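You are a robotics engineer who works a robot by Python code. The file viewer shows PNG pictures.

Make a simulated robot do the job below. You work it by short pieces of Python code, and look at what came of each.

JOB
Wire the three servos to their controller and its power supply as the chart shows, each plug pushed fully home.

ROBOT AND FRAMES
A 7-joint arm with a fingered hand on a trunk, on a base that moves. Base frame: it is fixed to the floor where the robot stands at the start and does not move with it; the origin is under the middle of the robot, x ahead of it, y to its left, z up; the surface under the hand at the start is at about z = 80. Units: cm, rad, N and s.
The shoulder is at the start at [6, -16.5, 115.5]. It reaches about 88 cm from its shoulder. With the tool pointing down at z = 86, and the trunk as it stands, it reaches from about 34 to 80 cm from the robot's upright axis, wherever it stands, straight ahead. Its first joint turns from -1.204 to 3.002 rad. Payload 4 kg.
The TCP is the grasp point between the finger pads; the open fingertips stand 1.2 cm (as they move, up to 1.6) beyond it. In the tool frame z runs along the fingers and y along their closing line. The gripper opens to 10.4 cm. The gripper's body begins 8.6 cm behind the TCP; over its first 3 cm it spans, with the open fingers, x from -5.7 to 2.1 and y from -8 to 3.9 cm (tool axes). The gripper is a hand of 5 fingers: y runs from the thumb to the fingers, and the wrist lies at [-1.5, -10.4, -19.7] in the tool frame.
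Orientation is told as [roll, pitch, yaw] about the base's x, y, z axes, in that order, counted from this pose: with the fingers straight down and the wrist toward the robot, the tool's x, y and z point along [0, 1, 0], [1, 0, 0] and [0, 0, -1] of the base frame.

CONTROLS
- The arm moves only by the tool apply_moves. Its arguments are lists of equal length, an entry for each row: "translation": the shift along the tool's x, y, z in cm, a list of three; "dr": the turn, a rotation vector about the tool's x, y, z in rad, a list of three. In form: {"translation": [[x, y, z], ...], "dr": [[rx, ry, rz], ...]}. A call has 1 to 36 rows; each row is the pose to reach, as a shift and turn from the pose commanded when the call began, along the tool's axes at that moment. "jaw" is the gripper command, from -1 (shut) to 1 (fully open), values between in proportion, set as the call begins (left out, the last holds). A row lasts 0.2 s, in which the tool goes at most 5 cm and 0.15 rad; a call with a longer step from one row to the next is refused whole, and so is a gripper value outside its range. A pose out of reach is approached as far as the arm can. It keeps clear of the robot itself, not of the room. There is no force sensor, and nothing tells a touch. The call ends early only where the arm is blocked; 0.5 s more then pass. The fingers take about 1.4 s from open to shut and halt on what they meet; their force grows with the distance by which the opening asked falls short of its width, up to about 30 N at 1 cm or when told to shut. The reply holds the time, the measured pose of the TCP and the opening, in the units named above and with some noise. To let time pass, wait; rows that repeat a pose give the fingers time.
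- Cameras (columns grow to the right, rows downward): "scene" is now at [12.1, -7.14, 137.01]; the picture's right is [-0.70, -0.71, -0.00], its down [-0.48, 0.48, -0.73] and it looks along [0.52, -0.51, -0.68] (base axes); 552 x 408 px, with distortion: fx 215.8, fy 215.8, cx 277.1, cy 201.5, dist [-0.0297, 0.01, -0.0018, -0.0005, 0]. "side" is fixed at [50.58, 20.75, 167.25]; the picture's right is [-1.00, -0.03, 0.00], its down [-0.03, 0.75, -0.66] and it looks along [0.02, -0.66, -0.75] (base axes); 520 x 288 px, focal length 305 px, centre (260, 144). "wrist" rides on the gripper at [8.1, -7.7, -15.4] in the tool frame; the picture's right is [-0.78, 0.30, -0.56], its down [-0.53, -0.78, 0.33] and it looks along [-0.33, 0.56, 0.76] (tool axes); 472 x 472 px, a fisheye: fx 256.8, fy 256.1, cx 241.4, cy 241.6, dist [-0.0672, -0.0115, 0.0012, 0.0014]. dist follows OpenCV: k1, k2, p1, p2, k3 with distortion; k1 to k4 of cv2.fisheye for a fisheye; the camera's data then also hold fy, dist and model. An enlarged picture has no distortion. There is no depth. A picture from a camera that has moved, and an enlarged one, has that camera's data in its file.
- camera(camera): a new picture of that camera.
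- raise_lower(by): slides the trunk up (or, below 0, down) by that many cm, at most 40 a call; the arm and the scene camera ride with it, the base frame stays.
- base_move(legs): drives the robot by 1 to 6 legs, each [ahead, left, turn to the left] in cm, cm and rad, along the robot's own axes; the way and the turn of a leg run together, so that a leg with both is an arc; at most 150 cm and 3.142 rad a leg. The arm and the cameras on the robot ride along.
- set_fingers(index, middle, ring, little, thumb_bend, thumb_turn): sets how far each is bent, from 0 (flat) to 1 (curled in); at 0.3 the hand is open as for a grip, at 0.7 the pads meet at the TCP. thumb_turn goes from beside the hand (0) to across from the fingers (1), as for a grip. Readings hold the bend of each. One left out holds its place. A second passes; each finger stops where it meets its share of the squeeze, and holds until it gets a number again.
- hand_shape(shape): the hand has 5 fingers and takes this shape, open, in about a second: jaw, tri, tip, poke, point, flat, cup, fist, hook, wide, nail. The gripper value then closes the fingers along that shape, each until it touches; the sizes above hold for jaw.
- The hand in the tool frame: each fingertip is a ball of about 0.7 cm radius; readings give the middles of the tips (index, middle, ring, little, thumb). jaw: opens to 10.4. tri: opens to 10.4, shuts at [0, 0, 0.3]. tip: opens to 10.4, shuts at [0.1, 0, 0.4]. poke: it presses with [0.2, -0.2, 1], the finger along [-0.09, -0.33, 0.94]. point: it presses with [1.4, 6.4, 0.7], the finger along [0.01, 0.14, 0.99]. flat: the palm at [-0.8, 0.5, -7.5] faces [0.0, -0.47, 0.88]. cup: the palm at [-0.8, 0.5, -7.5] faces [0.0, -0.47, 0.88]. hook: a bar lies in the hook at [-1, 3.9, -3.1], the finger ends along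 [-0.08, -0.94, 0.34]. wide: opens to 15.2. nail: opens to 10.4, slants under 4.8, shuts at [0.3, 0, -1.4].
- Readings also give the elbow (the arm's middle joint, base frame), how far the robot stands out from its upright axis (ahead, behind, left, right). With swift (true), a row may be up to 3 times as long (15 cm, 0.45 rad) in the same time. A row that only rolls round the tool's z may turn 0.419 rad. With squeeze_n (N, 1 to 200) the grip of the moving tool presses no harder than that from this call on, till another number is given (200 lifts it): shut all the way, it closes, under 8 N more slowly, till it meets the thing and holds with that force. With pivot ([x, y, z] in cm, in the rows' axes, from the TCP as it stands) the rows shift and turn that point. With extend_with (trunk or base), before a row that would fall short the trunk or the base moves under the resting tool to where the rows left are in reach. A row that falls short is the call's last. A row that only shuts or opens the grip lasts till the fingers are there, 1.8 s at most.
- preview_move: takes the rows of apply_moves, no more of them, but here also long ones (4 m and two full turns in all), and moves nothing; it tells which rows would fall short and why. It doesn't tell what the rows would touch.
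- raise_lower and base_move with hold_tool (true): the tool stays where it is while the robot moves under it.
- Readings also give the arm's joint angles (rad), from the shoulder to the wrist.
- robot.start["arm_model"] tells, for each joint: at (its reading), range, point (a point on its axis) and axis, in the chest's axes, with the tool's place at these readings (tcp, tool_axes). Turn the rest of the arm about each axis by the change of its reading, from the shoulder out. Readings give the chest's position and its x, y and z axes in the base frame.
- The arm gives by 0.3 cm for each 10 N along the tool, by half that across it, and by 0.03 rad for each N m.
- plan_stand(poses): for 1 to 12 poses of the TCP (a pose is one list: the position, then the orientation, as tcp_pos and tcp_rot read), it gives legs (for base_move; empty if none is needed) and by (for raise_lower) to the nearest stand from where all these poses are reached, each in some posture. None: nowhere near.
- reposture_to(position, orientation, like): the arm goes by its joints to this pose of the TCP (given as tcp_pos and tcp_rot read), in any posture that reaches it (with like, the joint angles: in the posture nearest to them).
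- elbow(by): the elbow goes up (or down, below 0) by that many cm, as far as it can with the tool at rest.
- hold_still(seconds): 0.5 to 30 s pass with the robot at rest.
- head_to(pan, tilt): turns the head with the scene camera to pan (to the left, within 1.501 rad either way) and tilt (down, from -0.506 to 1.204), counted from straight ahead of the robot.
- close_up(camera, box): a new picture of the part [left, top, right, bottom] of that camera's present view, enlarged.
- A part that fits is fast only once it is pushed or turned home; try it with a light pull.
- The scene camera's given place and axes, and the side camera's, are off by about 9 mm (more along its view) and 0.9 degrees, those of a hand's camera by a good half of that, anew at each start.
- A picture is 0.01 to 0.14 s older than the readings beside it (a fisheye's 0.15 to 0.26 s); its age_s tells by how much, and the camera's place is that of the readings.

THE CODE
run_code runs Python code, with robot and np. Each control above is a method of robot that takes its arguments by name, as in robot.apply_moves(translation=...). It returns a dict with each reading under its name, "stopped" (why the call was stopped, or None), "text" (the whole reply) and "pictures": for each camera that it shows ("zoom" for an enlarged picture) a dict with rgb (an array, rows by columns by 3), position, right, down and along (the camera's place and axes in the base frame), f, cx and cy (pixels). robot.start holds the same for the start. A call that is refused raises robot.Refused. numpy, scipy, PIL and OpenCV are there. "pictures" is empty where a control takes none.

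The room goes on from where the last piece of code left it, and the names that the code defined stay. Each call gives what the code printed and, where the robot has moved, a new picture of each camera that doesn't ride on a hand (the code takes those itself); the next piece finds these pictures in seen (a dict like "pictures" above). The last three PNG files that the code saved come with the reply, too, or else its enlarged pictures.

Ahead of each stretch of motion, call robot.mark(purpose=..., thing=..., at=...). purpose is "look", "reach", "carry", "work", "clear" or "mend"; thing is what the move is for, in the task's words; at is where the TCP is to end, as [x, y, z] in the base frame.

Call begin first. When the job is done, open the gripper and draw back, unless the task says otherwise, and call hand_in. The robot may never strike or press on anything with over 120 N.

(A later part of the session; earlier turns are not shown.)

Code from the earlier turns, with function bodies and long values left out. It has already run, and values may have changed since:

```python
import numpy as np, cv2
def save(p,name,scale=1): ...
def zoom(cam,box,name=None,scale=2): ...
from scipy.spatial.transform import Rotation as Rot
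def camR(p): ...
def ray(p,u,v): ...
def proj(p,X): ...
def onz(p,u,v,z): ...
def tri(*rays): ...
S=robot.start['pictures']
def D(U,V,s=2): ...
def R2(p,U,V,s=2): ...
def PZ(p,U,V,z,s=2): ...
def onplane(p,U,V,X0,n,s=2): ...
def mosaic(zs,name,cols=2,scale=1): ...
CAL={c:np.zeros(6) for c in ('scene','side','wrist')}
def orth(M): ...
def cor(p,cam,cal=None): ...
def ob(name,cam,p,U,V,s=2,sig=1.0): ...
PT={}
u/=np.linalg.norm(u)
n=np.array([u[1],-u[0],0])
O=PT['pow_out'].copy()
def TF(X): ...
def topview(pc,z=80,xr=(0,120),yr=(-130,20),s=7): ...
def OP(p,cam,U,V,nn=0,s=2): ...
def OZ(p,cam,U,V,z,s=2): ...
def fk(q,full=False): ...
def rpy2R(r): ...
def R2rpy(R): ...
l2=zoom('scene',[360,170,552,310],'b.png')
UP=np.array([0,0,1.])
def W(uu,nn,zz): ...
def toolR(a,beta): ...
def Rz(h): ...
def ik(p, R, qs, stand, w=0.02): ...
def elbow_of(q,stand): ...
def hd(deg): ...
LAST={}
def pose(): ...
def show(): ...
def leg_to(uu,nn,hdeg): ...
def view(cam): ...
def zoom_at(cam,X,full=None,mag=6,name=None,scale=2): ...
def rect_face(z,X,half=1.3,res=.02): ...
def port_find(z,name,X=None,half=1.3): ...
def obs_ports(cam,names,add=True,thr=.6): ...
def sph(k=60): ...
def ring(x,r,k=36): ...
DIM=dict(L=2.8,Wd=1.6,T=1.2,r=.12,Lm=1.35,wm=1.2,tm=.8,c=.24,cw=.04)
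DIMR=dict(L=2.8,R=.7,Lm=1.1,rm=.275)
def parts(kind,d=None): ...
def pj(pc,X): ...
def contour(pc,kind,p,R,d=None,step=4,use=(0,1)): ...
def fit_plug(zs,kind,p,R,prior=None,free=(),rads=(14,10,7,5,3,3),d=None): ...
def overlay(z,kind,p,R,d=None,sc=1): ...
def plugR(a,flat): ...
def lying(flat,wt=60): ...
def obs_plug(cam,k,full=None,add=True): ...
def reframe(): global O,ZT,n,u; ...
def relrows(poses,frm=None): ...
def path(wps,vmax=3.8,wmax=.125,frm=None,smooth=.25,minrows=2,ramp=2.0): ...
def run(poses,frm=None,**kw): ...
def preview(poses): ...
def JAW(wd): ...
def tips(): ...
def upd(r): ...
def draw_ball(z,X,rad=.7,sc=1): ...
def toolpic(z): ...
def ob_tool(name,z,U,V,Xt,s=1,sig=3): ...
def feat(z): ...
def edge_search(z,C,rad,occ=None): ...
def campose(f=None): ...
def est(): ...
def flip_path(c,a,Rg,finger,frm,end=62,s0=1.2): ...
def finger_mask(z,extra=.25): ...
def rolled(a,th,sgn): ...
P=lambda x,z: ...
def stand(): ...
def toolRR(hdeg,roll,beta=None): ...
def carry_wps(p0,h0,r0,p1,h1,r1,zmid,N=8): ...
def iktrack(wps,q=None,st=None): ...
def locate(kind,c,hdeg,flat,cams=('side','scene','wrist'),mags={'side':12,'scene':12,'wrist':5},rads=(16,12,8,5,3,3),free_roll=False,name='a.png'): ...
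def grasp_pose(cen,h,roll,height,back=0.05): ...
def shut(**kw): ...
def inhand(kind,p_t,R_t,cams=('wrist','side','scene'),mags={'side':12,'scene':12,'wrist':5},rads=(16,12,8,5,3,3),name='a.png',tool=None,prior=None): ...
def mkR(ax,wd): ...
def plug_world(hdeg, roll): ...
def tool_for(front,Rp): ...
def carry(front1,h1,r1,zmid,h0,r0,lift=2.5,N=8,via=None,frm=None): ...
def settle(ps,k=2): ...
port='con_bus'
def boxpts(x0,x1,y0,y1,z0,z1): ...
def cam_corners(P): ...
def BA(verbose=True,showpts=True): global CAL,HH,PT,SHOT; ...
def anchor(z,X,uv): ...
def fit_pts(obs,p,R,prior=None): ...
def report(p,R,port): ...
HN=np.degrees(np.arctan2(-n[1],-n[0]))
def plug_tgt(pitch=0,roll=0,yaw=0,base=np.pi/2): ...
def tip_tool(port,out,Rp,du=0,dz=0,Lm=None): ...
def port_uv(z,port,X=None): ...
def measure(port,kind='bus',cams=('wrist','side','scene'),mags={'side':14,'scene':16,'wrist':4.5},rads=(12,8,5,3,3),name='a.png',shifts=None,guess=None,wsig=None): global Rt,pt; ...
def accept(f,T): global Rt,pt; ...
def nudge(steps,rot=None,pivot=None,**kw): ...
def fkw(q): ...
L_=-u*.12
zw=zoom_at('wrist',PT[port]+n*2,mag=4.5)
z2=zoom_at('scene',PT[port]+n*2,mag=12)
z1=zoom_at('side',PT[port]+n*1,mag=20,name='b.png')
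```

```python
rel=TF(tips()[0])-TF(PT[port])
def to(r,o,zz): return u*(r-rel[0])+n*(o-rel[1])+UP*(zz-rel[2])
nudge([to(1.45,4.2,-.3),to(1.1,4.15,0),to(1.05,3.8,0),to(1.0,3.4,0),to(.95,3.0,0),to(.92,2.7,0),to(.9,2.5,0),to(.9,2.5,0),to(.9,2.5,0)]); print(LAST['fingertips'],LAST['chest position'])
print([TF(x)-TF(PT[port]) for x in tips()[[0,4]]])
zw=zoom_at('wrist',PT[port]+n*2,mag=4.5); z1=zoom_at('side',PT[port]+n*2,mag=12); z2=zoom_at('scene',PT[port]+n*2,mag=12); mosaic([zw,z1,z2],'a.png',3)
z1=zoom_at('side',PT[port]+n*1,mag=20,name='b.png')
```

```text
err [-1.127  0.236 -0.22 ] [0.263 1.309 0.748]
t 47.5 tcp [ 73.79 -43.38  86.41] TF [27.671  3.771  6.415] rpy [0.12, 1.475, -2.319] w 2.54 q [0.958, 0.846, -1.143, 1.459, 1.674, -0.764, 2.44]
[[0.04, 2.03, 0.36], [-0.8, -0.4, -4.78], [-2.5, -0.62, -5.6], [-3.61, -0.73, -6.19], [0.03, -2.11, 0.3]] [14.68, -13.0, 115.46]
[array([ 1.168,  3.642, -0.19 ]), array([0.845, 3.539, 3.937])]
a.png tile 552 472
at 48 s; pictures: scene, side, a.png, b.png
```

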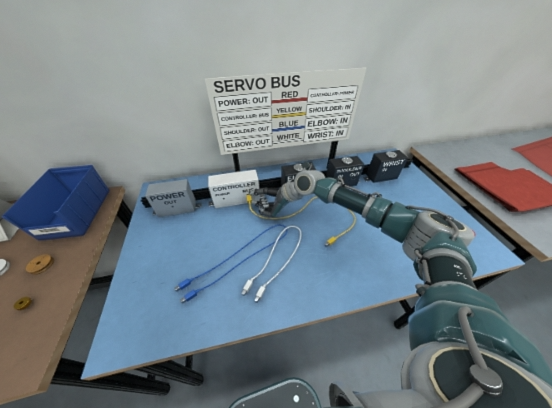

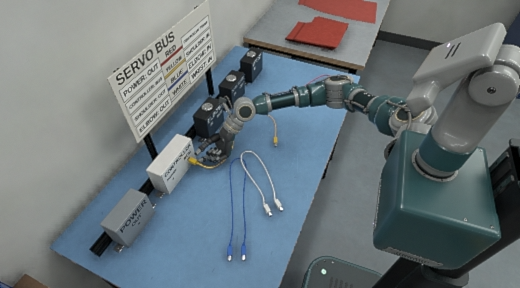

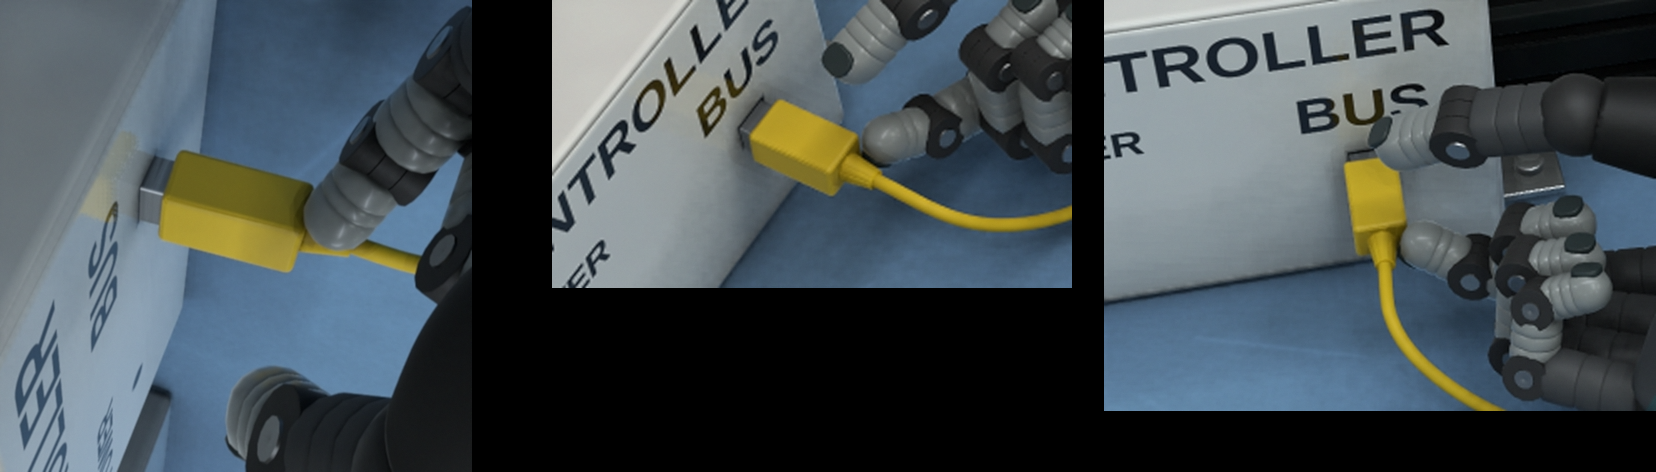

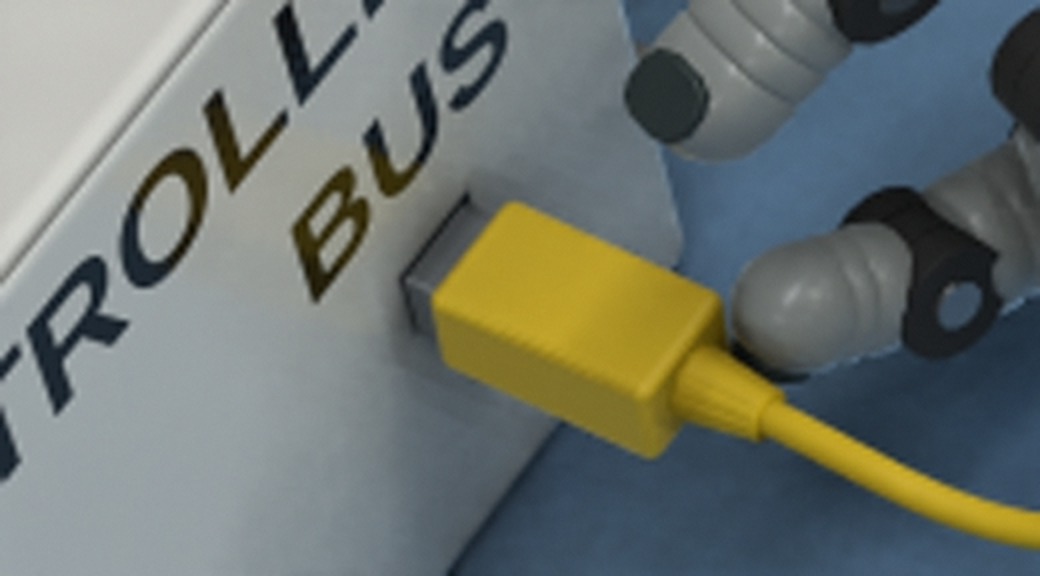

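```python
fs=view('scene'); c=onz(cor(fs,'scene'),331,242,ZT+.7); print(c,TF(c),PT['y2'])
z1=zoom_at('side',c,mag=12); z2=zoom_at('scene',c,mag=12); mosaic([z1,z2],'a.png',2,1.5)
def topT(cam,z=None,ur=(-18,104),nr=(-4,46),s=10,pic=None):
    pc=cor(pic or view(cam),cam); us=np.arange(ur[0],ur[1],1/s); ns_=np.arange(nr[0],nr[1],1/s); NN,UU=np.meshgrid(ns_,us,indexing='ij')
    X=O+UU.reshape(-1,1)*u+NN.reshape(-1,1)*n+UP*(z or .4); uv=proj(pc,X).reshape(*UU.shape,2).astype(np.float32)
    im=cv2.remap(pc['rgb'],uv[...,0],uv[...,1],cv2.INTER_CUBIC); g=im.copy()
    for x in range(int(np.ceil(ur[0]/10)*10),int(ur[1]),10): cv2.line(g,(int((x-ur[0])*s),0),(int((x-ur[0])*s),im.shape[0]),(255,255,255),1)
    for y in range(int(np.ceil(nr[0]/10)*10),int(nr[1]),10): cv2.line(g,(0,int((y-nr[0])*s)),(im.shape[1],int((y-nr[0])*s)),(255,255,255),1)
    im=cv2.addWeighted(im,.7,g,.3,0)
    for x in range(int(np.ceil(ur[0]/10)*10),int(ur[1]),10): cv2.putText(im,str(x),(int((x-ur[0])*s)+2,12),0,.4,(255,255,0))
    for y in range(int(np.ceil(nr[0]/10)*10),int(nr[1]),10): cv2.putText(im,str(y),(0,int((y-nr[0])*s)-2),0,.4,(255,255,0))
    return im
def overview(name='c.png'):
    mosaic([topT('scene',pic=zoom('scene',[70,130,552,400])),topT('side',pic=zoom('side',[50,40,380,288]))],name,1)
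overview()
```

```text
[ 47.461 -55.855  80.695] [49.188 23.414  0.7  ] [ 47.799 -56.132  81.595]
a.png tile 552 411
c.png tile 1220 500
at 48 s; pictures: a.png, c.png
```

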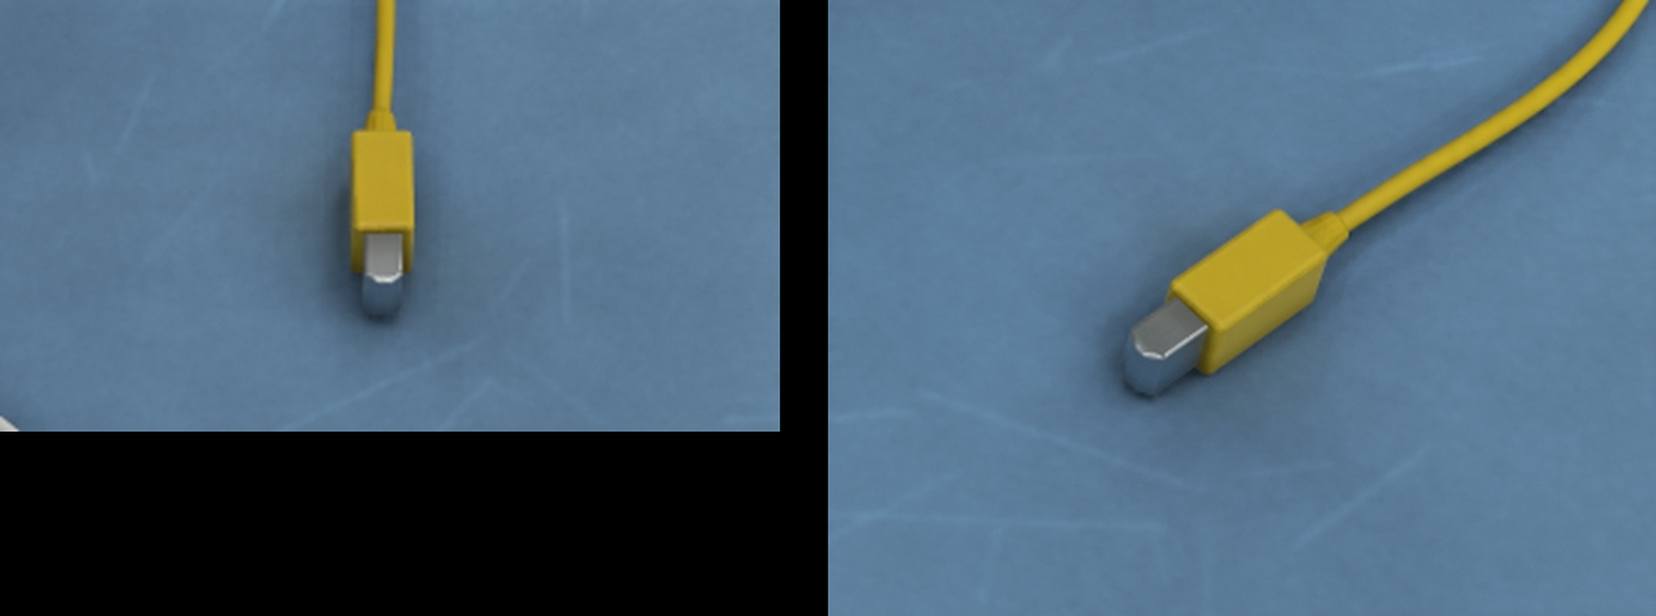

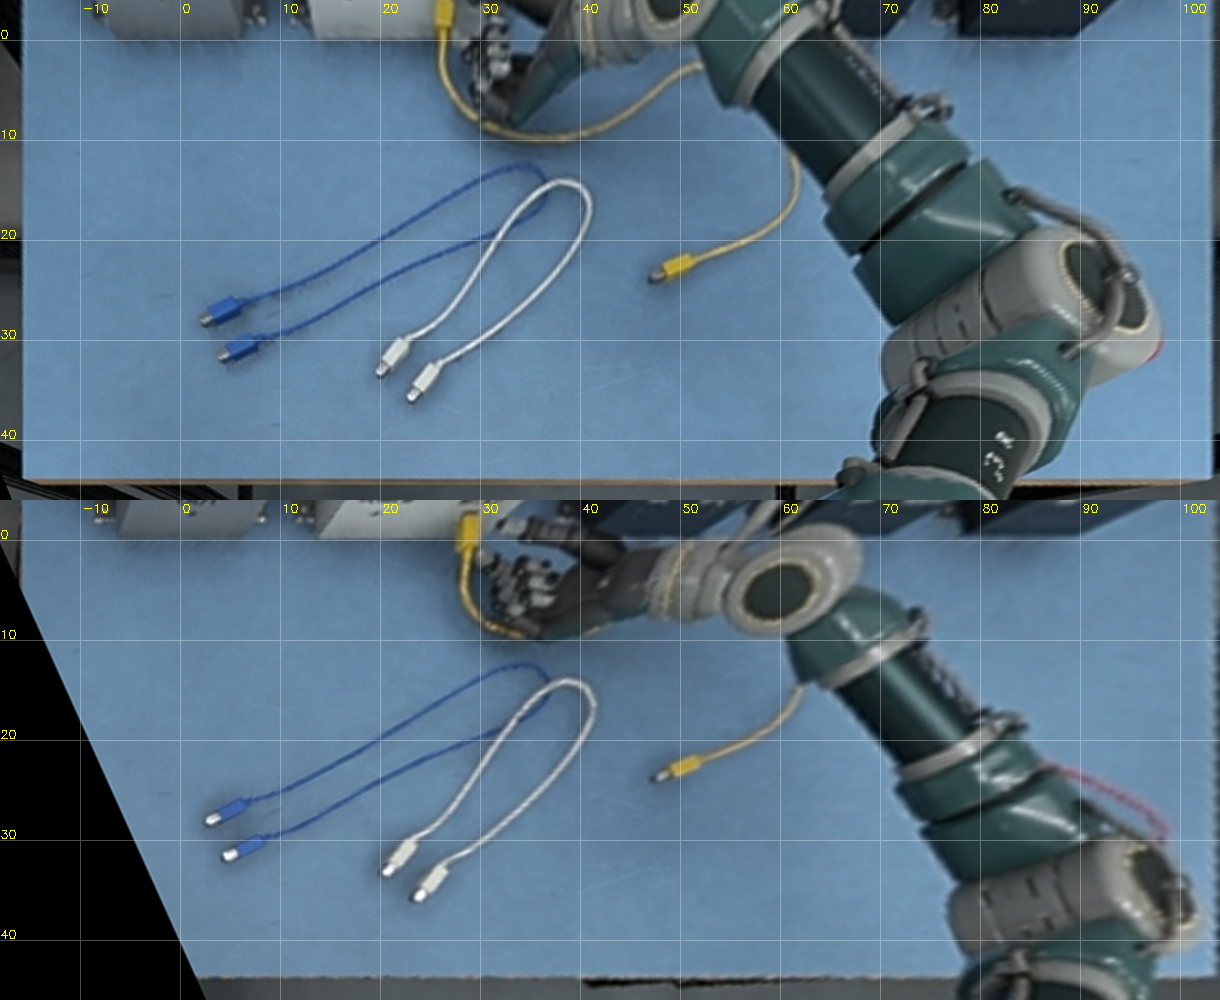

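```python
cen2,h2,f2=locate('bus',PT['y2'],90,False,cams=('side','scene'),free_roll=True,rads=(20,14,10,6,4,3))
pt=np.array([1.2,-.16,1.18]); Rt=mkR([.866,0,.5],[.5,.03,-.866])
TS={'y2':(W(49.5,22.5,1.2),toolRR(90,0)),'b':(W(5,29,1.2),toolRR(94,0)),'w':(W(23,33,1.2),toolRR(118,0)),'r':(W(80,21,1.2),toolRR(45,0))}
for k in ('sh_in','el_in','sh_out','el_out','wr_in'): TS[k]=tip_tool(k,-1.9,plug_tgt()); 
TS['el_in8']=tip_tool('el_in',5,plug_tgt(),dz=2)
qP=np.array([.93,.85,-1.13,1.4,1.7,-.8,2.4]); qG=np.array([.8,1.2,-1.05,1.6,2.0,-.9,-.3])
for us,ns_,h in [(46,68,-18),(50,68,-18),(46,68,-5),(44,66,-10)]:
    c=W(us,ns_,0); st=(c[0],c[1],np.radians(h),115.5); print('stand',us,ns_,h)
    for k,(p,R) in TS.items():
        q,e=ik(p,R,qP if '_' in k else qG,st); print('  ',k,q.round(2),round(e,3),TF(elbow_of(q,st)).round(0))
print(TF(OZ(l2,'scene',552,166,88)),TF(OZ(S['side'],'side',243,38,88,s=1)))
```

```text
centre [ 47.653 -56.079  80.757] TF [49.323 23.152  0.763] heading 90.8 pitch -0.1 roll 90.8 rms 0.48 116
a.png tile 552 411
stand 46 68 -18
   y2 [ 0.5   0.99 -0.87  2.05  1.05 -0.76  0.7 ] 0.002 [88. 48. 19.]
   b [ 0.69 -0.24 -1.2   1.38  0.31 -1.07  1.14] 0.002 [50. 40. 11.]
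   w [ 0.69  0.3  -1.17  1.88  0.86 -1.03  0.65] 0.001 [69. 39. 11.]
   r [ 1.08  1.66 -1.71  1.96  0.62 -0.26  1.65] 0.009 [96. 59. 36.]
   sh_in [ 0.8   0.92 -0.95  1.28  1.94 -0.82  2.04] 0.001 [86. 43. 21.]
   el_in [ 0.93  0.66 -1.17  1.41  1.49 -0.63  2.61] 0.0 [79. 37. 20.]
   sh_out [ 0.77  0.95 -0.88  1.16  2.03 -0.93  1.88] 0.001 [87. 44. 22.]
   el_out [ 0.9   0.77 -1.13  1.4   1.65 -0.65  2.43] 0.0 [82. 39. 20.]
   wr_in [ 0.87  0.91 -0.8   0.67  2.1  -1.25  1.54] 0.002 [86. 42. 23.]
   el_in8 [ 0.82  0.79 -1.1   1.73  1.24 -0.66  2.89] 0.001 [83. 40. 19.]
stand 50 68 -18
   y2 [ 0.49  0.86 -0.85  2.05  0.92 -0.86  0.77] 0.002 [89. 47. 16.]
   b [ 0.76 -0.35 -1.24  1.2   0.32 -1.    1.17] 0.002 [51. 40. 13.]
   w [ 0.71  0.19 -1.2   1.79  0.82 -1.03  0.68] 0.001 [69. 38. 11.]
   r [ 0.8   1.61 -1.44  2.04  0.39 -0.37  1.91] 0.007 [100.  58.  35.]
   sh_in [ 0.83  0.88 -1.01  1.33  1.86 -0.76  2.15] 0.0 [90. 42. 21.]
   el_in [ 0.94  0.58 -1.18  1.39  1.38 -0.63  2.72] 0.001 [81. 36. 19.]
   sh_out [ 0.79  0.93 -0.93  1.24  1.97 -0.85  1.99] 0.001 [91. 43. 21.]
   el_out [ 0.92  0.7  -1.16  1.41  1.55 -0.63  2.55] 0.0 [85. 37. 20.]
   wr_in [ 0.81  0.95 -0.81  0.87  2.1  -1.14  1.66] 0.001 [91. 43. 22.]
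   el_in8 [ 0.75  0.66 -1.    1.72  1.1  -0.75  2.95] 0.001 [84. 40. 16.]
stand 46 68 -5
   y2 [ 0.25  1.32 -0.74  2.14  0.97 -0.51  0.93] 0.003 [90. 44. 27.]
   b [ 0.67 -0.04 -1.07  1.54  0.26 -1.13  1.21] 0.002 [50. 38. 10.]
   w [ 0.58  0.51 -1.02  2.01  0.8  -1.02  0.74] 0.002 [69. 36. 11.]
   r [ 0.66  1.9  -1.58  1.99  2.41  0.22  0.01] 0.001 [93. 53. 43.]
   sh_in [ 0.55  1.24 -0.85  1.4   2.2  -0.67  1.93] 0.001 [88. 41. 26.]
   el_in [ 0.82  0.97 -1.11  1.56  1.51 -0.51  2.69] 0.001 [81. 35. 22.]
   sh_out [ 0.48  1.28 -0.79  1.27  2.35 -0.78  1.75] 0.001 [89. 42. 26.]
   el_out [ 0.76  1.09 -1.07  1.54  1.76 -0.52  2.44] 0.0 [84. 37. 24.]
   wr_in [ 0.5   1.22 -0.66  0.81  2.39 -1.16  1.48] 0.001 [88. 41. 25.]
   el_in8 [ 0.52  1.04 -0.81  1.86  1.21 -0.61  2.95] 0.002 [84. 39. 20.]
stand 44 66 -10
   y2 [ 0.3   1.29 -0.8   2.16  1.02 -0.54  0.84] 0.003 [89. 46. 26.]
   b [ 0.62 -0.08 -1.11  1.6   0.23 -1.16  1.19] 0.002 [50. 38.  9.]
   w [ 0.56  0.48 -1.05  2.06  0.79 -1.05  0.72] 0.002 [69. 37. 10.]
   r [ 0.64  1.87 -1.52  1.98  2.38  0.17 -0.02] 0.001 [92. 55. 42.]
   sh_in [ 0.59  1.19 -0.87  1.41  2.14 -0.72  1.94] 0.001 [87. 42. 25.]
   el_in [ 0.82  0.93 -1.12  1.59  1.5  -0.54  2.68] 0.001 [81. 35. 22.]
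   sh_out [ 0.54  1.22 -0.8   1.28  2.27 -0.84  1.77] 0.001 [88. 43. 25.]
   el_out [ 0.78  1.04 -1.08  1.57  1.74 -0.55  2.43] 0.0 [83. 37. 23.]
   wr_in [ 0.59  1.16 -0.69  0.79  2.31 -1.21  1.49] 0.001 [87. 41. 24.]
   el_in8 [ 0.64  1.04 -0.98  1.89  1.23 -0.58  2.95] 0.002 [84. 39. 22.]
[99.678 48.256  8.005] [ 99.582 -15.173   8.005]
at 48 s; pictures: a.png
```

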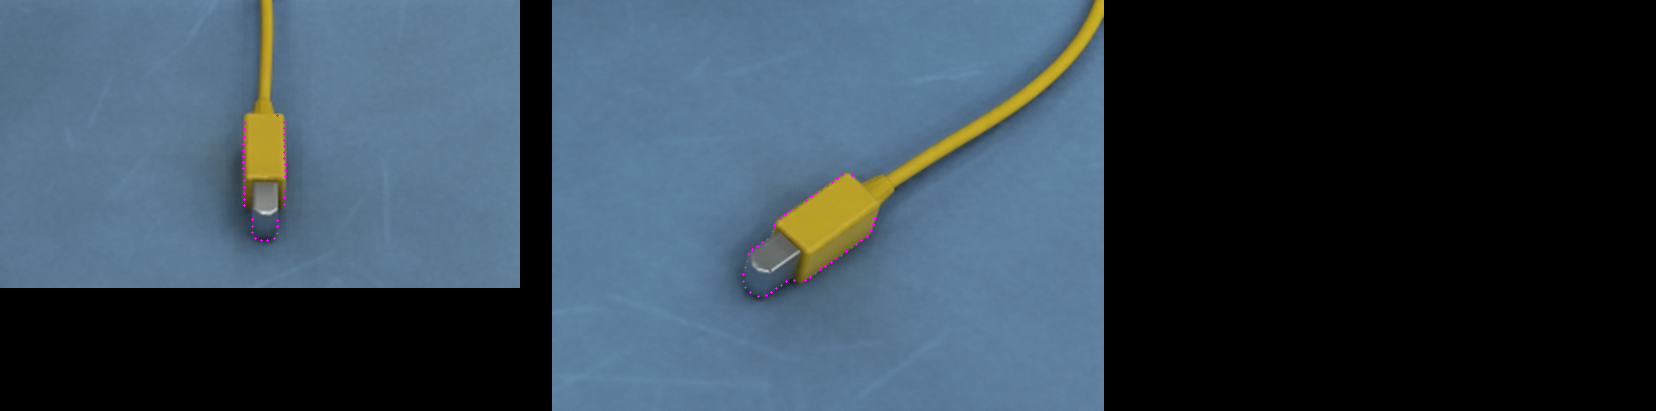

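```python
for us,ns_,h in [(36,67.5,-15),(38,67.5,-18),(36,67.5,-8)]:
    c=W(us,ns_,0); st=(c[0],c[1],np.radians(h),115.5); print('stand',us,ns_,h)
    for k,(p,R) in TS.items():
        q,e=ik(p,R,qP if '_' in k else qG,st); print('  ',k,q.round(2),round(e,3),TF(elbow_of(q,st)).round(0))
for z in (80,82,84): print(TF(OZ(l2,'scene',552,166,z)),TF(OZ(S['side'],'side',243,38,z,s=1)))
```

```text
stand 36 67.5 -15
   y2 [ 0.63  1.38 -1.13  2.01  1.54 -0.43  0.33] 0.002 [83. 50. 30.]
   b [ 0.56  0.05 -1.08  1.77  0.32 -1.18  1.07] 0.002 [49. 41.  7.]
   w [ 0.6   0.65 -1.08  2.1   0.99 -0.95  0.58] 0.001 [68. 41. 13.]
   r [ 1.02  1.77 -1.72  1.7   2.51 -0.13 -0.25] 0.003 [85. 60. 38.]
   sh_in [ 0.7   1.05 -0.81  1.11  2.13 -0.98  1.77] 0.001 [78. 43. 23.]
   el_in [ 0.83  0.91 -1.06  1.44  1.77 -0.66  2.32] 0.0 [75. 40. 21.]
   sh_out [ 0.73  1.03 -0.77  0.9   2.17 -1.13  1.63] 0.001 [78. 43. 23.]
   el_out [ 0.77  0.98 -0.97  1.38  1.92 -0.73  2.13] 0.0 [77. 41. 22.]
   wr_in [ 1.04  0.88 -0.69  0.13  1.95 -1.42  1.26] 0.121 [74. 36. 25.]
   el_in8 [ 0.79  1.1  -1.12  1.76  1.65 -0.54  2.54] 0.0 [79. 43. 24.]
stand 38 67.5 -18
   y2 [ 0.61  1.26 -1.05  2.02  1.39 -0.53  0.44] 0.002 [85. 50. 26.]
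   b [ 0.59 -0.04 -1.12  1.68  0.32 -1.16  1.07] 0.002 [49. 41.  8.]
   w [ 0.64  0.54 -1.12  2.04  0.96 -0.99  0.58] 0.001 [68. 41. 12.]
   r [ 0.57  1.71 -1.28  1.76  2.24 -0.06  0.06] 0.001 [88. 59. 38.]
   sh_in [ 0.76  0.97 -0.86  1.13  2.06 -0.96  1.84] 0.001 [80. 44. 22.]
   el_in [ 0.88  0.81 -1.1   1.42  1.7  -0.66  2.38] 0.0 [76. 39. 21.]
   sh_out [ 0.78  0.97 -0.81  0.94  2.11 -1.1   1.69] 0.001 [80. 43. 22.]
   el_out [ 0.83  0.89 -1.02  1.37  1.84 -0.73  2.19] 0.0 [78. 41. 21.]
   wr_in [ 1.08  0.8  -0.77  0.14  1.99 -1.43  1.27] 0.081 [76. 37. 25.]
   el_in8 [ 0.82  0.99 -1.13  1.74  1.54 -0.59  2.63] 0.001 [80. 43. 23.]
stand 36 67.5 -8
   y2 [ 0.62  1.56 -1.23  2.05  1.67 -0.26  0.26] 0.002 [83. 48. 34.]
   b [ 0.53  0.15 -1.    1.84  0.3  -1.2   1.12] 0.002 [49. 40.  7.]
   w [ 0.51  0.78 -0.98  2.16  0.96 -0.92  0.63] 0.002 [69. 39. 14.]
   r [ 1.33  1.94 -2.01  1.71  2.48 -0.17 -0.27] 0.002 [84. 60. 37.]
   sh_in [ 0.52  1.22 -0.76  1.17  2.31 -0.9   1.7 ] 0.001 [79. 43. 25.]
   el_in [ 0.74  1.08 -1.03  1.51  1.85 -0.58  2.3 ] 0.0 [76. 39. 23.]
   sh_out [ 0.53  1.2  -0.7   0.96  2.34 -1.07  1.57] 0.001 [79. 42. 25.]
   el_out [ 0.64  1.15 -0.92  1.44  2.04 -0.65  2.08] 0.001 [77. 41. 24.]
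   wr_in [ 0.93  1.01 -0.7   0.13  2.1  -1.46  1.23] 0.1 [74. 35. 25.]
   el_in8 [ 0.73  1.28 -1.14  1.81  1.76 -0.43  2.5 ] 0.0 [79. 42. 28.]
[112.582  43.89    0.005] [111.899 -21.668   0.005]
[109.356  44.982   2.005] [108.82  -20.044   2.005]
[106.13   46.073   4.005] [105.74  -18.42    4.005]
at 48 s; pictures: none, as the robot has not moved
```

```python
BETA=np.radians(32)
def unroll(p1,h1,r1,frm,h0=None,r0=np.pi/2,first=None,zmid=None,N=7,via=None):
    """from the palm-up pose back to a top-down pose"""
    h0=HN if h0 is None else h0; p,R=frm; out=[]
    for s in (first or []): out.append((p+s,R))
    p0=out[-1][0] if out else p; E=Rot.from_matrix(R@toolRR(h0,r0).T).as_rotvec()
    for t in np.linspace(0,1,N+1)[1:]:
        q=p0*(1-t)+p1*t
        if zmid: q[2]+=(zmid-(p0[2]+p1[2])/2)*np.sin(np.pi*t)
        if via is not None: q=q+via*np.sin(np.pi*t)
        out.append((q,Rot.from_rotvec(E*(1-t)).as_matrix()@toolRR(h0+(h1-h0)*t,r0+(r1-r0)*t)))
    return out
lg=leg_to(38,67.5,-17.65); x,y,h_=LAST['robot x, y, heading']; shift=W(38,67.5,0)-np.array([x,y,ZT]); print(lg,shift)
g=grasp_pose(cen2,h2,0,1.0); hov=g[0]+UP*9-shift
p,R=pose(); frm=(p-n*1.14-u*.27+UP*.2,Rot.from_rotvec(-np.radians([.263,1.309,.748])).as_matrix()@R)
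wps=unroll(hov,h2,0,frm,first=[n*2+u*.6,n*3.5+u*1.2+UP*3],zmid=ZT+12)
ps=path(wps,frm=frm,vmax=3.5,wmax=.135); print(len(ps))
robot.mark(purpose='clear',thing='yellow plug in CONTROLLER: BUS',at=[float(v) for v in hov])
run(ps,frm=frm)
robot.mark(purpose='reach',thing='yellow cable, second plug',at=[float(v) for v in g[0]])
r=upd(robot.base_move(legs=[lg])); show(); print(LAST['robot x, y, heading'],TF(LAST['elbow']))
overview()
```

```text
[0.879127776187428, -16.38359980040136, 0.002949387023000849] [ -4.153 -15.873   0.   ]
22
err [ 0.061  0.026 -0.006] [-0.372 -0.062 -0.198]
t 52.8 tcp [ 51.91 -40.44  90.27] TF [33.237 25.135 10.275] rpy [0.552, -0.001, 0.01] w 2.73 q [0.935, 1.391, -1.192, 2.155, 1.552, -0.62, 0.51]
t 54.9 tcp [ 47.85 -55.99  90.17] TF [49.166 23.003 10.175] rpy [0.56, -0.005, 0.015] w 2.73 q [0.932, 1.393, -1.192, 2.154, 1.562, -0.611, 0.497]
[10.57, -28.28, -0.303] [85.989 50.408 31.455]
c.png tile 1220 500
at 55 s; pictures: scene, side, c.png
```

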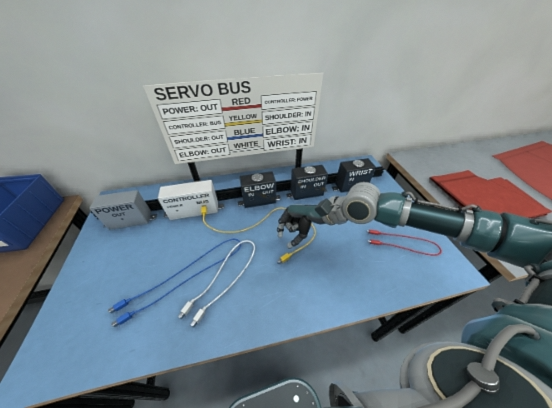

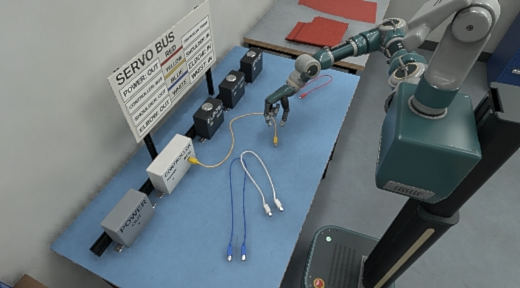

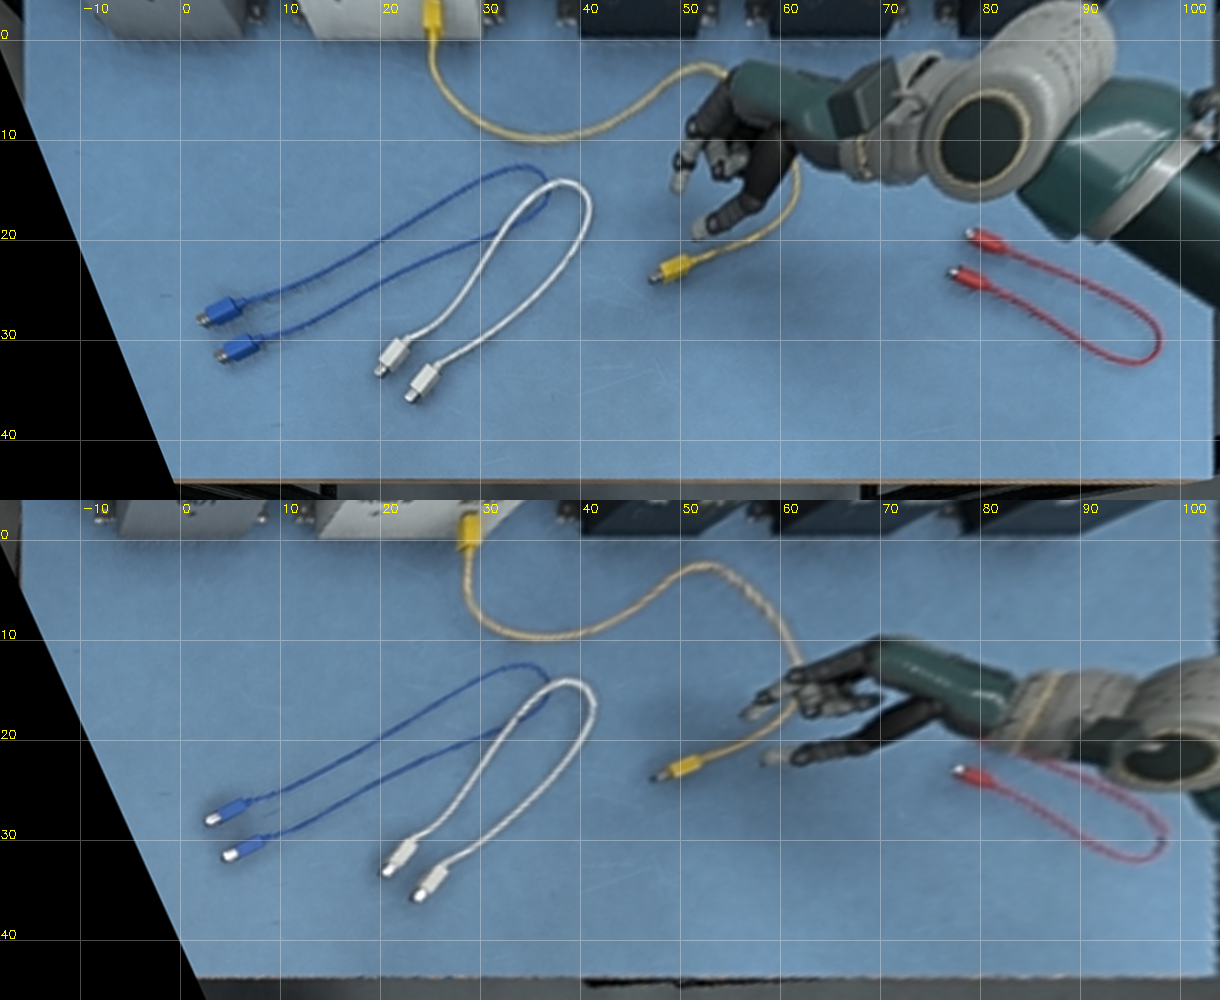

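```python
ims=obs_ports('scene',['pow_out','con_pow','el_in','el_out','sh_in','sh_out','wr_in'],thr=.85)
BA(False); print(CAL,HH); HN=np.degrees(np.arctan2(-n[1],-n[0]))
cen2,h2,f2=locate('bus',cen2,h2,False,cams=('side','scene'),rads=(10,6,4,3))
DELTA=np.radians(6)
def pick(cen,h,roll,height,thing,op=2.4,back=.05,above=1.6):
    g=grasp_pose(cen,h,roll,height,back); frm=est()
    robot.mark(purpose='reach',thing=thing,at=[float(v) for v in g[0]])
    run(path([(g[0]+UP*above,g[1]),(g[0]+UP*.5,g[1])],frm=frm,vmax=2.2,wmax=.1,smooth=.15)+[g],frm=frm,jaw=JAW(op))
    print('tips-centre',tips()[[0,4]]-cen)
    shut()
pick(cen2,h2,-DELTA,.98,'yellow cable, second plug')
p,R=campose(); pt,Rt,f,zs=inhand('bus',R.T@(cen2+hd(h2)*1.39-p),R.T@plugR(hd(h2+3),False),rads=(16,12,8,5,3,3))
```

```text
scene pow_out [ 0.073 -0.012] 0.96
scene con_pow [ 0.068 -0.025] 1.0
scene el_in [ 0.056 -0.027] 0.94
scene el_out [ 0.045 -0.013] 0.93
scene sh_in [ 0.079 -0.037] 0.94
scene sh_out [ 0.047 -0.028] 0.92
scene wr_in [ 0.079 -0.049] 0.92
{'scene': array([ 0.553, -0.498, -2.341,  0.004,  0.006,  0.002]), 'side': array([-0.13 , -0.292, -0.051, -0.01 , -0.002, -0.001]), 'wrist': array([ 0.299,  0.041, -0.101, -0.001,  0.003, -0.   ])} {'zt': np.float64(79.9921130045557), 'hb': np.float64(1.5928595748848506), 'hp': np.float64(4.553380182501996), 'h1': np.float64(0.7173120860296589), 'h2': np.float64(0.1740584191725647)}
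centre [ 47.639 -56.11   80.748] TF [49.361 23.156  0.756] heading 90.8 pitch 0.0 roll 90.3 rms 0.53 127
a.png tile 552 411
reading vs camera pose [0.001 0.072 0.108] [0.095 0.039 0.119]
err [ 0.007 -0.31   0.184] [-0.029 -0.016 -0.24 ]
t 56.6 tcp [ 47.66 -56.68  81.44] TF [49.881 22.92   1.448] rpy [0.558, -0.105, 0.01] w 2.28 q [0.737, 1.346, -1.285, 2.047, 1.48, -0.298, 0.337]
tips-centre [[ 2.004 -0.247  0.641]
 [-1.994 -0.379  0.328]]
t 57.7 tcp [ 47.61 -56.38  81.43] TF [49.622 23.08   1.438] rpy [0.558, -0.103, 0.01] w 0.59 q [0.737, 1.34, -1.285, 2.042, 1.478, -0.3, 0.337]
[[0.09, 0.93, 0.46], [-0.91, -0.38, -5.01], [-2.48, -0.66, -5.75], [-3.65, -0.75, -6.41], [0.16, -1.03, 0.29]] [0.67, 0.95, 0.97, 0.98, 0.68, 1.0]
('wrist', 'side', 'scene') front [ 47.728 -54.632  80.605] TF [47.96  23.633  0.613] in tool [1.213 0.073 1.684] axis [ 0.849 -0.006  0.529] wide [ 0.528  0.071 -0.846] rms 0.88 141 sd [0.009 0.007 0.018] [0.826 0.587 0.486]
   heading 91.0 pitch -0.0 roll 88.2
a.png tile 552 472
at 58 s; pictures: scene, side, a.png
```

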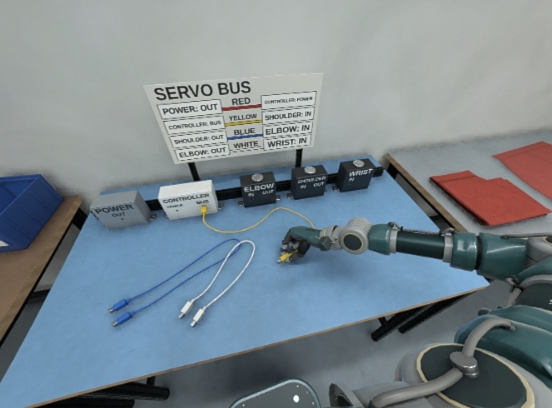

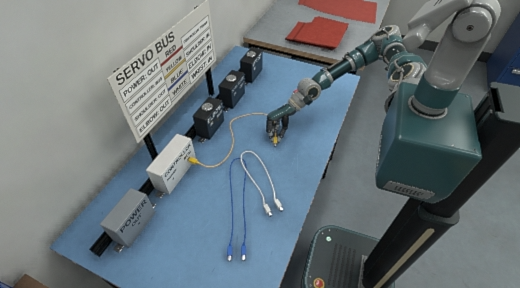

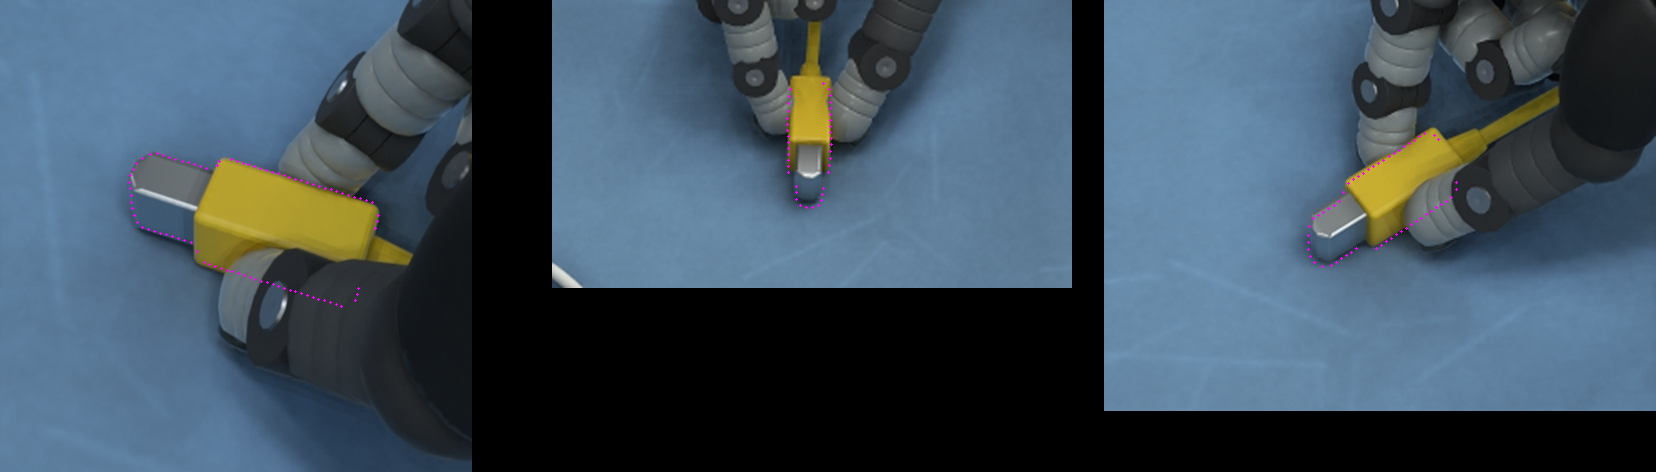

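```python
pt=np.array([1.25,.0,1.58]); Rt=mkR([.849,0,.529],[.528,.07,-.846])
port='sh_in'; frm=est()
wps=carry(PT[port]+n*6.5+UP*1.8,HN,np.pi/2,ZT+9.5,h2,0,frm=frm,via=n*1)+[tool_for(PT[port]+n*2.9+UP*.4,plug_tgt(-1.5,.5))]
ps=path(wps,frm=frm,vmax=3,wmax=.13); print(len(ps)); r=robot.preview_move(**relrows(ps)); print(r['text'])
assert 'every row is in reach' in r['text']
robot.mark(purpose='carry',thing='yellow plug to SHOULDER: IN',at=[float(v) for v in wps[-1][0]])
run(settle(ps),frm=frm); print(LAST['fingertips'],TF(LAST['elbow']),LAST['chest position'])
f,za,T=measure(port,rads=(18,12,8,5,3,3))
z1=zoom_at('side',PT[port]+n*6+u*3,mag=5); z2=zoom_at('scene',PT[port]+n*6+u*3,mag=5); mosaic([z1,z2],'b.png',2,1.5)
```

```text
reading vs camera pose [-0.012 -0.174 -0.05 ] [-0.007  0.078  0.102]
24
every row is in reach
fingertips at the last pose, as now bent (base frame): [[60.2, -75.2, 83.9], [55.3, -77.4, 85.7], [53.7, -76.6, 86.0], [52.6, -76.1, 86.2], [60.3, -75.2, 86.0]]
err [ 0.215  0.108 -0.135] [-0.065 -0.19   0.262]
t 63.5 tcp [ 59.89 -75.07  84.91] TF [62.268  4.636  4.918] rpy [0.276, 1.489, -2.235] w 0.5 q [0.824, 1.18, -1.105, 1.398, 2.143, -0.768, 1.939]
[[0.09, 0.93, 0.46], [-0.81, -0.3, -5.86], [-2.48, -0.31, -6.61], [-3.71, -0.51, -7.05], [0.38, -1.27, 0.36]] [83.335 46.344 26.358] [11.04, -29.02, 115.53]
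   wrist port [0.355 0.103] 0.94
   side port [-0.061  0.057] 0.87
   scene port [ 0.052 -0.038] 0.93
tip vs port: right -0.02 out 1.44 up 0.21 | yaw(left+) -0.2 pitch(up+) -3.6 roll(right side up+) -0.9
  rms 0.63 157 moved in hand [ 0.034 -0.001 -0.136]
a.png tile 552 472
b.png tile 552 411
at 63 s; pictures: scene, side, a.png, b.png
```

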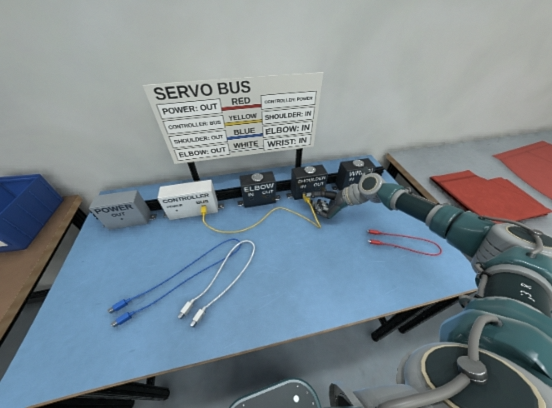

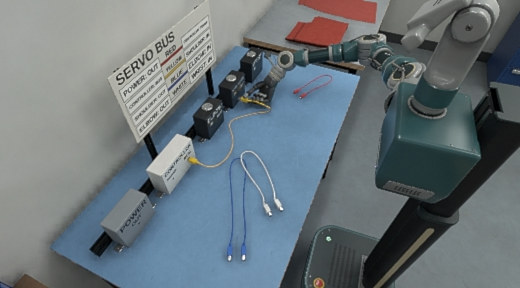

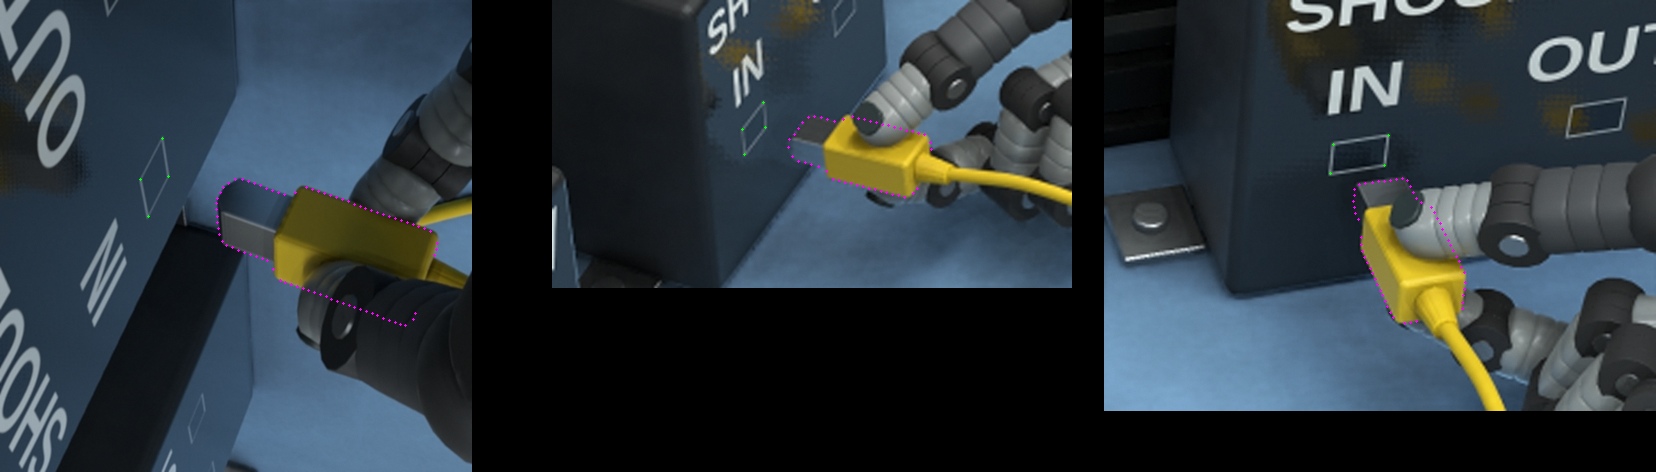

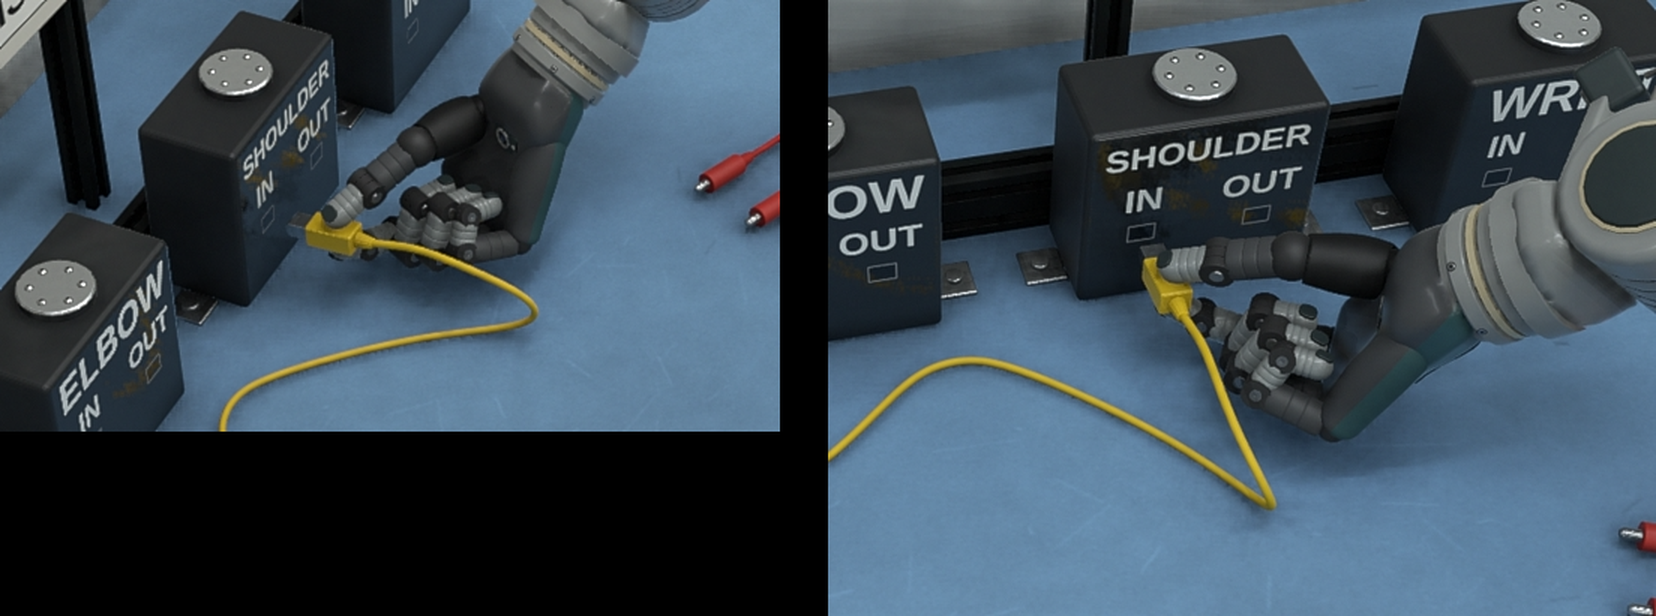

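```python
def align(f,port,out,pitch=-1,roll=0,yaw=0,du=0,dz=0,base=np.pi/2,Lm=None,kind='bus',hold=2,step=.45):
    """relative move that puts the measured plug's tip on the port axis at 'out'"""
    Lm=Lm or (DIM if kind=='bus' else DIMR)['Lm']; tip=f['p']+f['R'][:,0]*Lm; Rp=plug_tgt(pitch,roll,yaw,base)
    if kind=='bus': dR=Rp@f['R'].T
    else:
        c=np.cross(f['R'][:,0],Rp[:,0]); dR=Rot.from_rotvec(c).as_matrix()
    rv=Rot.from_matrix(dR).as_rotvec(); tgt=PT[port]+n*out+u*du+UP*dz; d_=tgt-tip; dn=(d_@n)*n; dl=d_-dn
    N=int(max(2,np.ceil(abs(d_@n)/step),np.ceil(np.linalg.norm(rv)/.06)+1)); p,R=pose(); ps=[]
    for i in range(1,N+1):
        t=min(1,i/max(1,N-1)); Rr=Rot.from_rotvec(rv*t).as_matrix(); ps.append((tip+Rr@(p-tip)+dl*t+dn*i/N,Rr@R))
    print('correction',np.round([dl@u,dl[2]],2),np.degrees(rv))
    return ps,(p,R)
def go_align(f,port,out,hold=2,**kw):
    ps,frm=align(f,port,out,**kw); return run(ps+[ps[-1]]*hold,frm=frm)
accept(f,T); go_align(f,port,.3); print(LAST['fingertips'],LAST['chest position'])
f,za,T=measure(port)
```

```text
correction [ 0.02 -0.21] [-1.759 -2.038  0.271]
err [-0.129  0.01  -0.022] [-0.137  0.035 -0.104]
t 64.5 tcp [ 60.8  -75.52  84.54] TF [62.34   3.624  4.548] rpy [0.783, 1.472, -1.727] w 0.5 q [0.82, 1.152, -1.094, 1.361, 2.135, -0.75, 1.89]
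[[0.09, 0.93, 0.46], [-0.81, -0.3, -5.86], [-2.48, -0.31, -6.61], [-3.71, -0.51, -7.05], [0.38, -1.27, 0.36]] [11.05, -29.02, 115.53]
   wrist port [-0.46  -0.487] 0.33
   side port [-0.06   0.063] 0.64
   scene port [ 0.06  -0.037] 0.63
tip vs port: right -0.04 out 0.57 up -0.10 | yaw(left+) 1.0 pitch(up+) -2.0 roll(right side up+) -1.2
  rms 0.7 136 moved in hand [-0.026  0.045 -0.017]
a.png tile 552 472
at 65 s; pictures: scene, side, a.png
```

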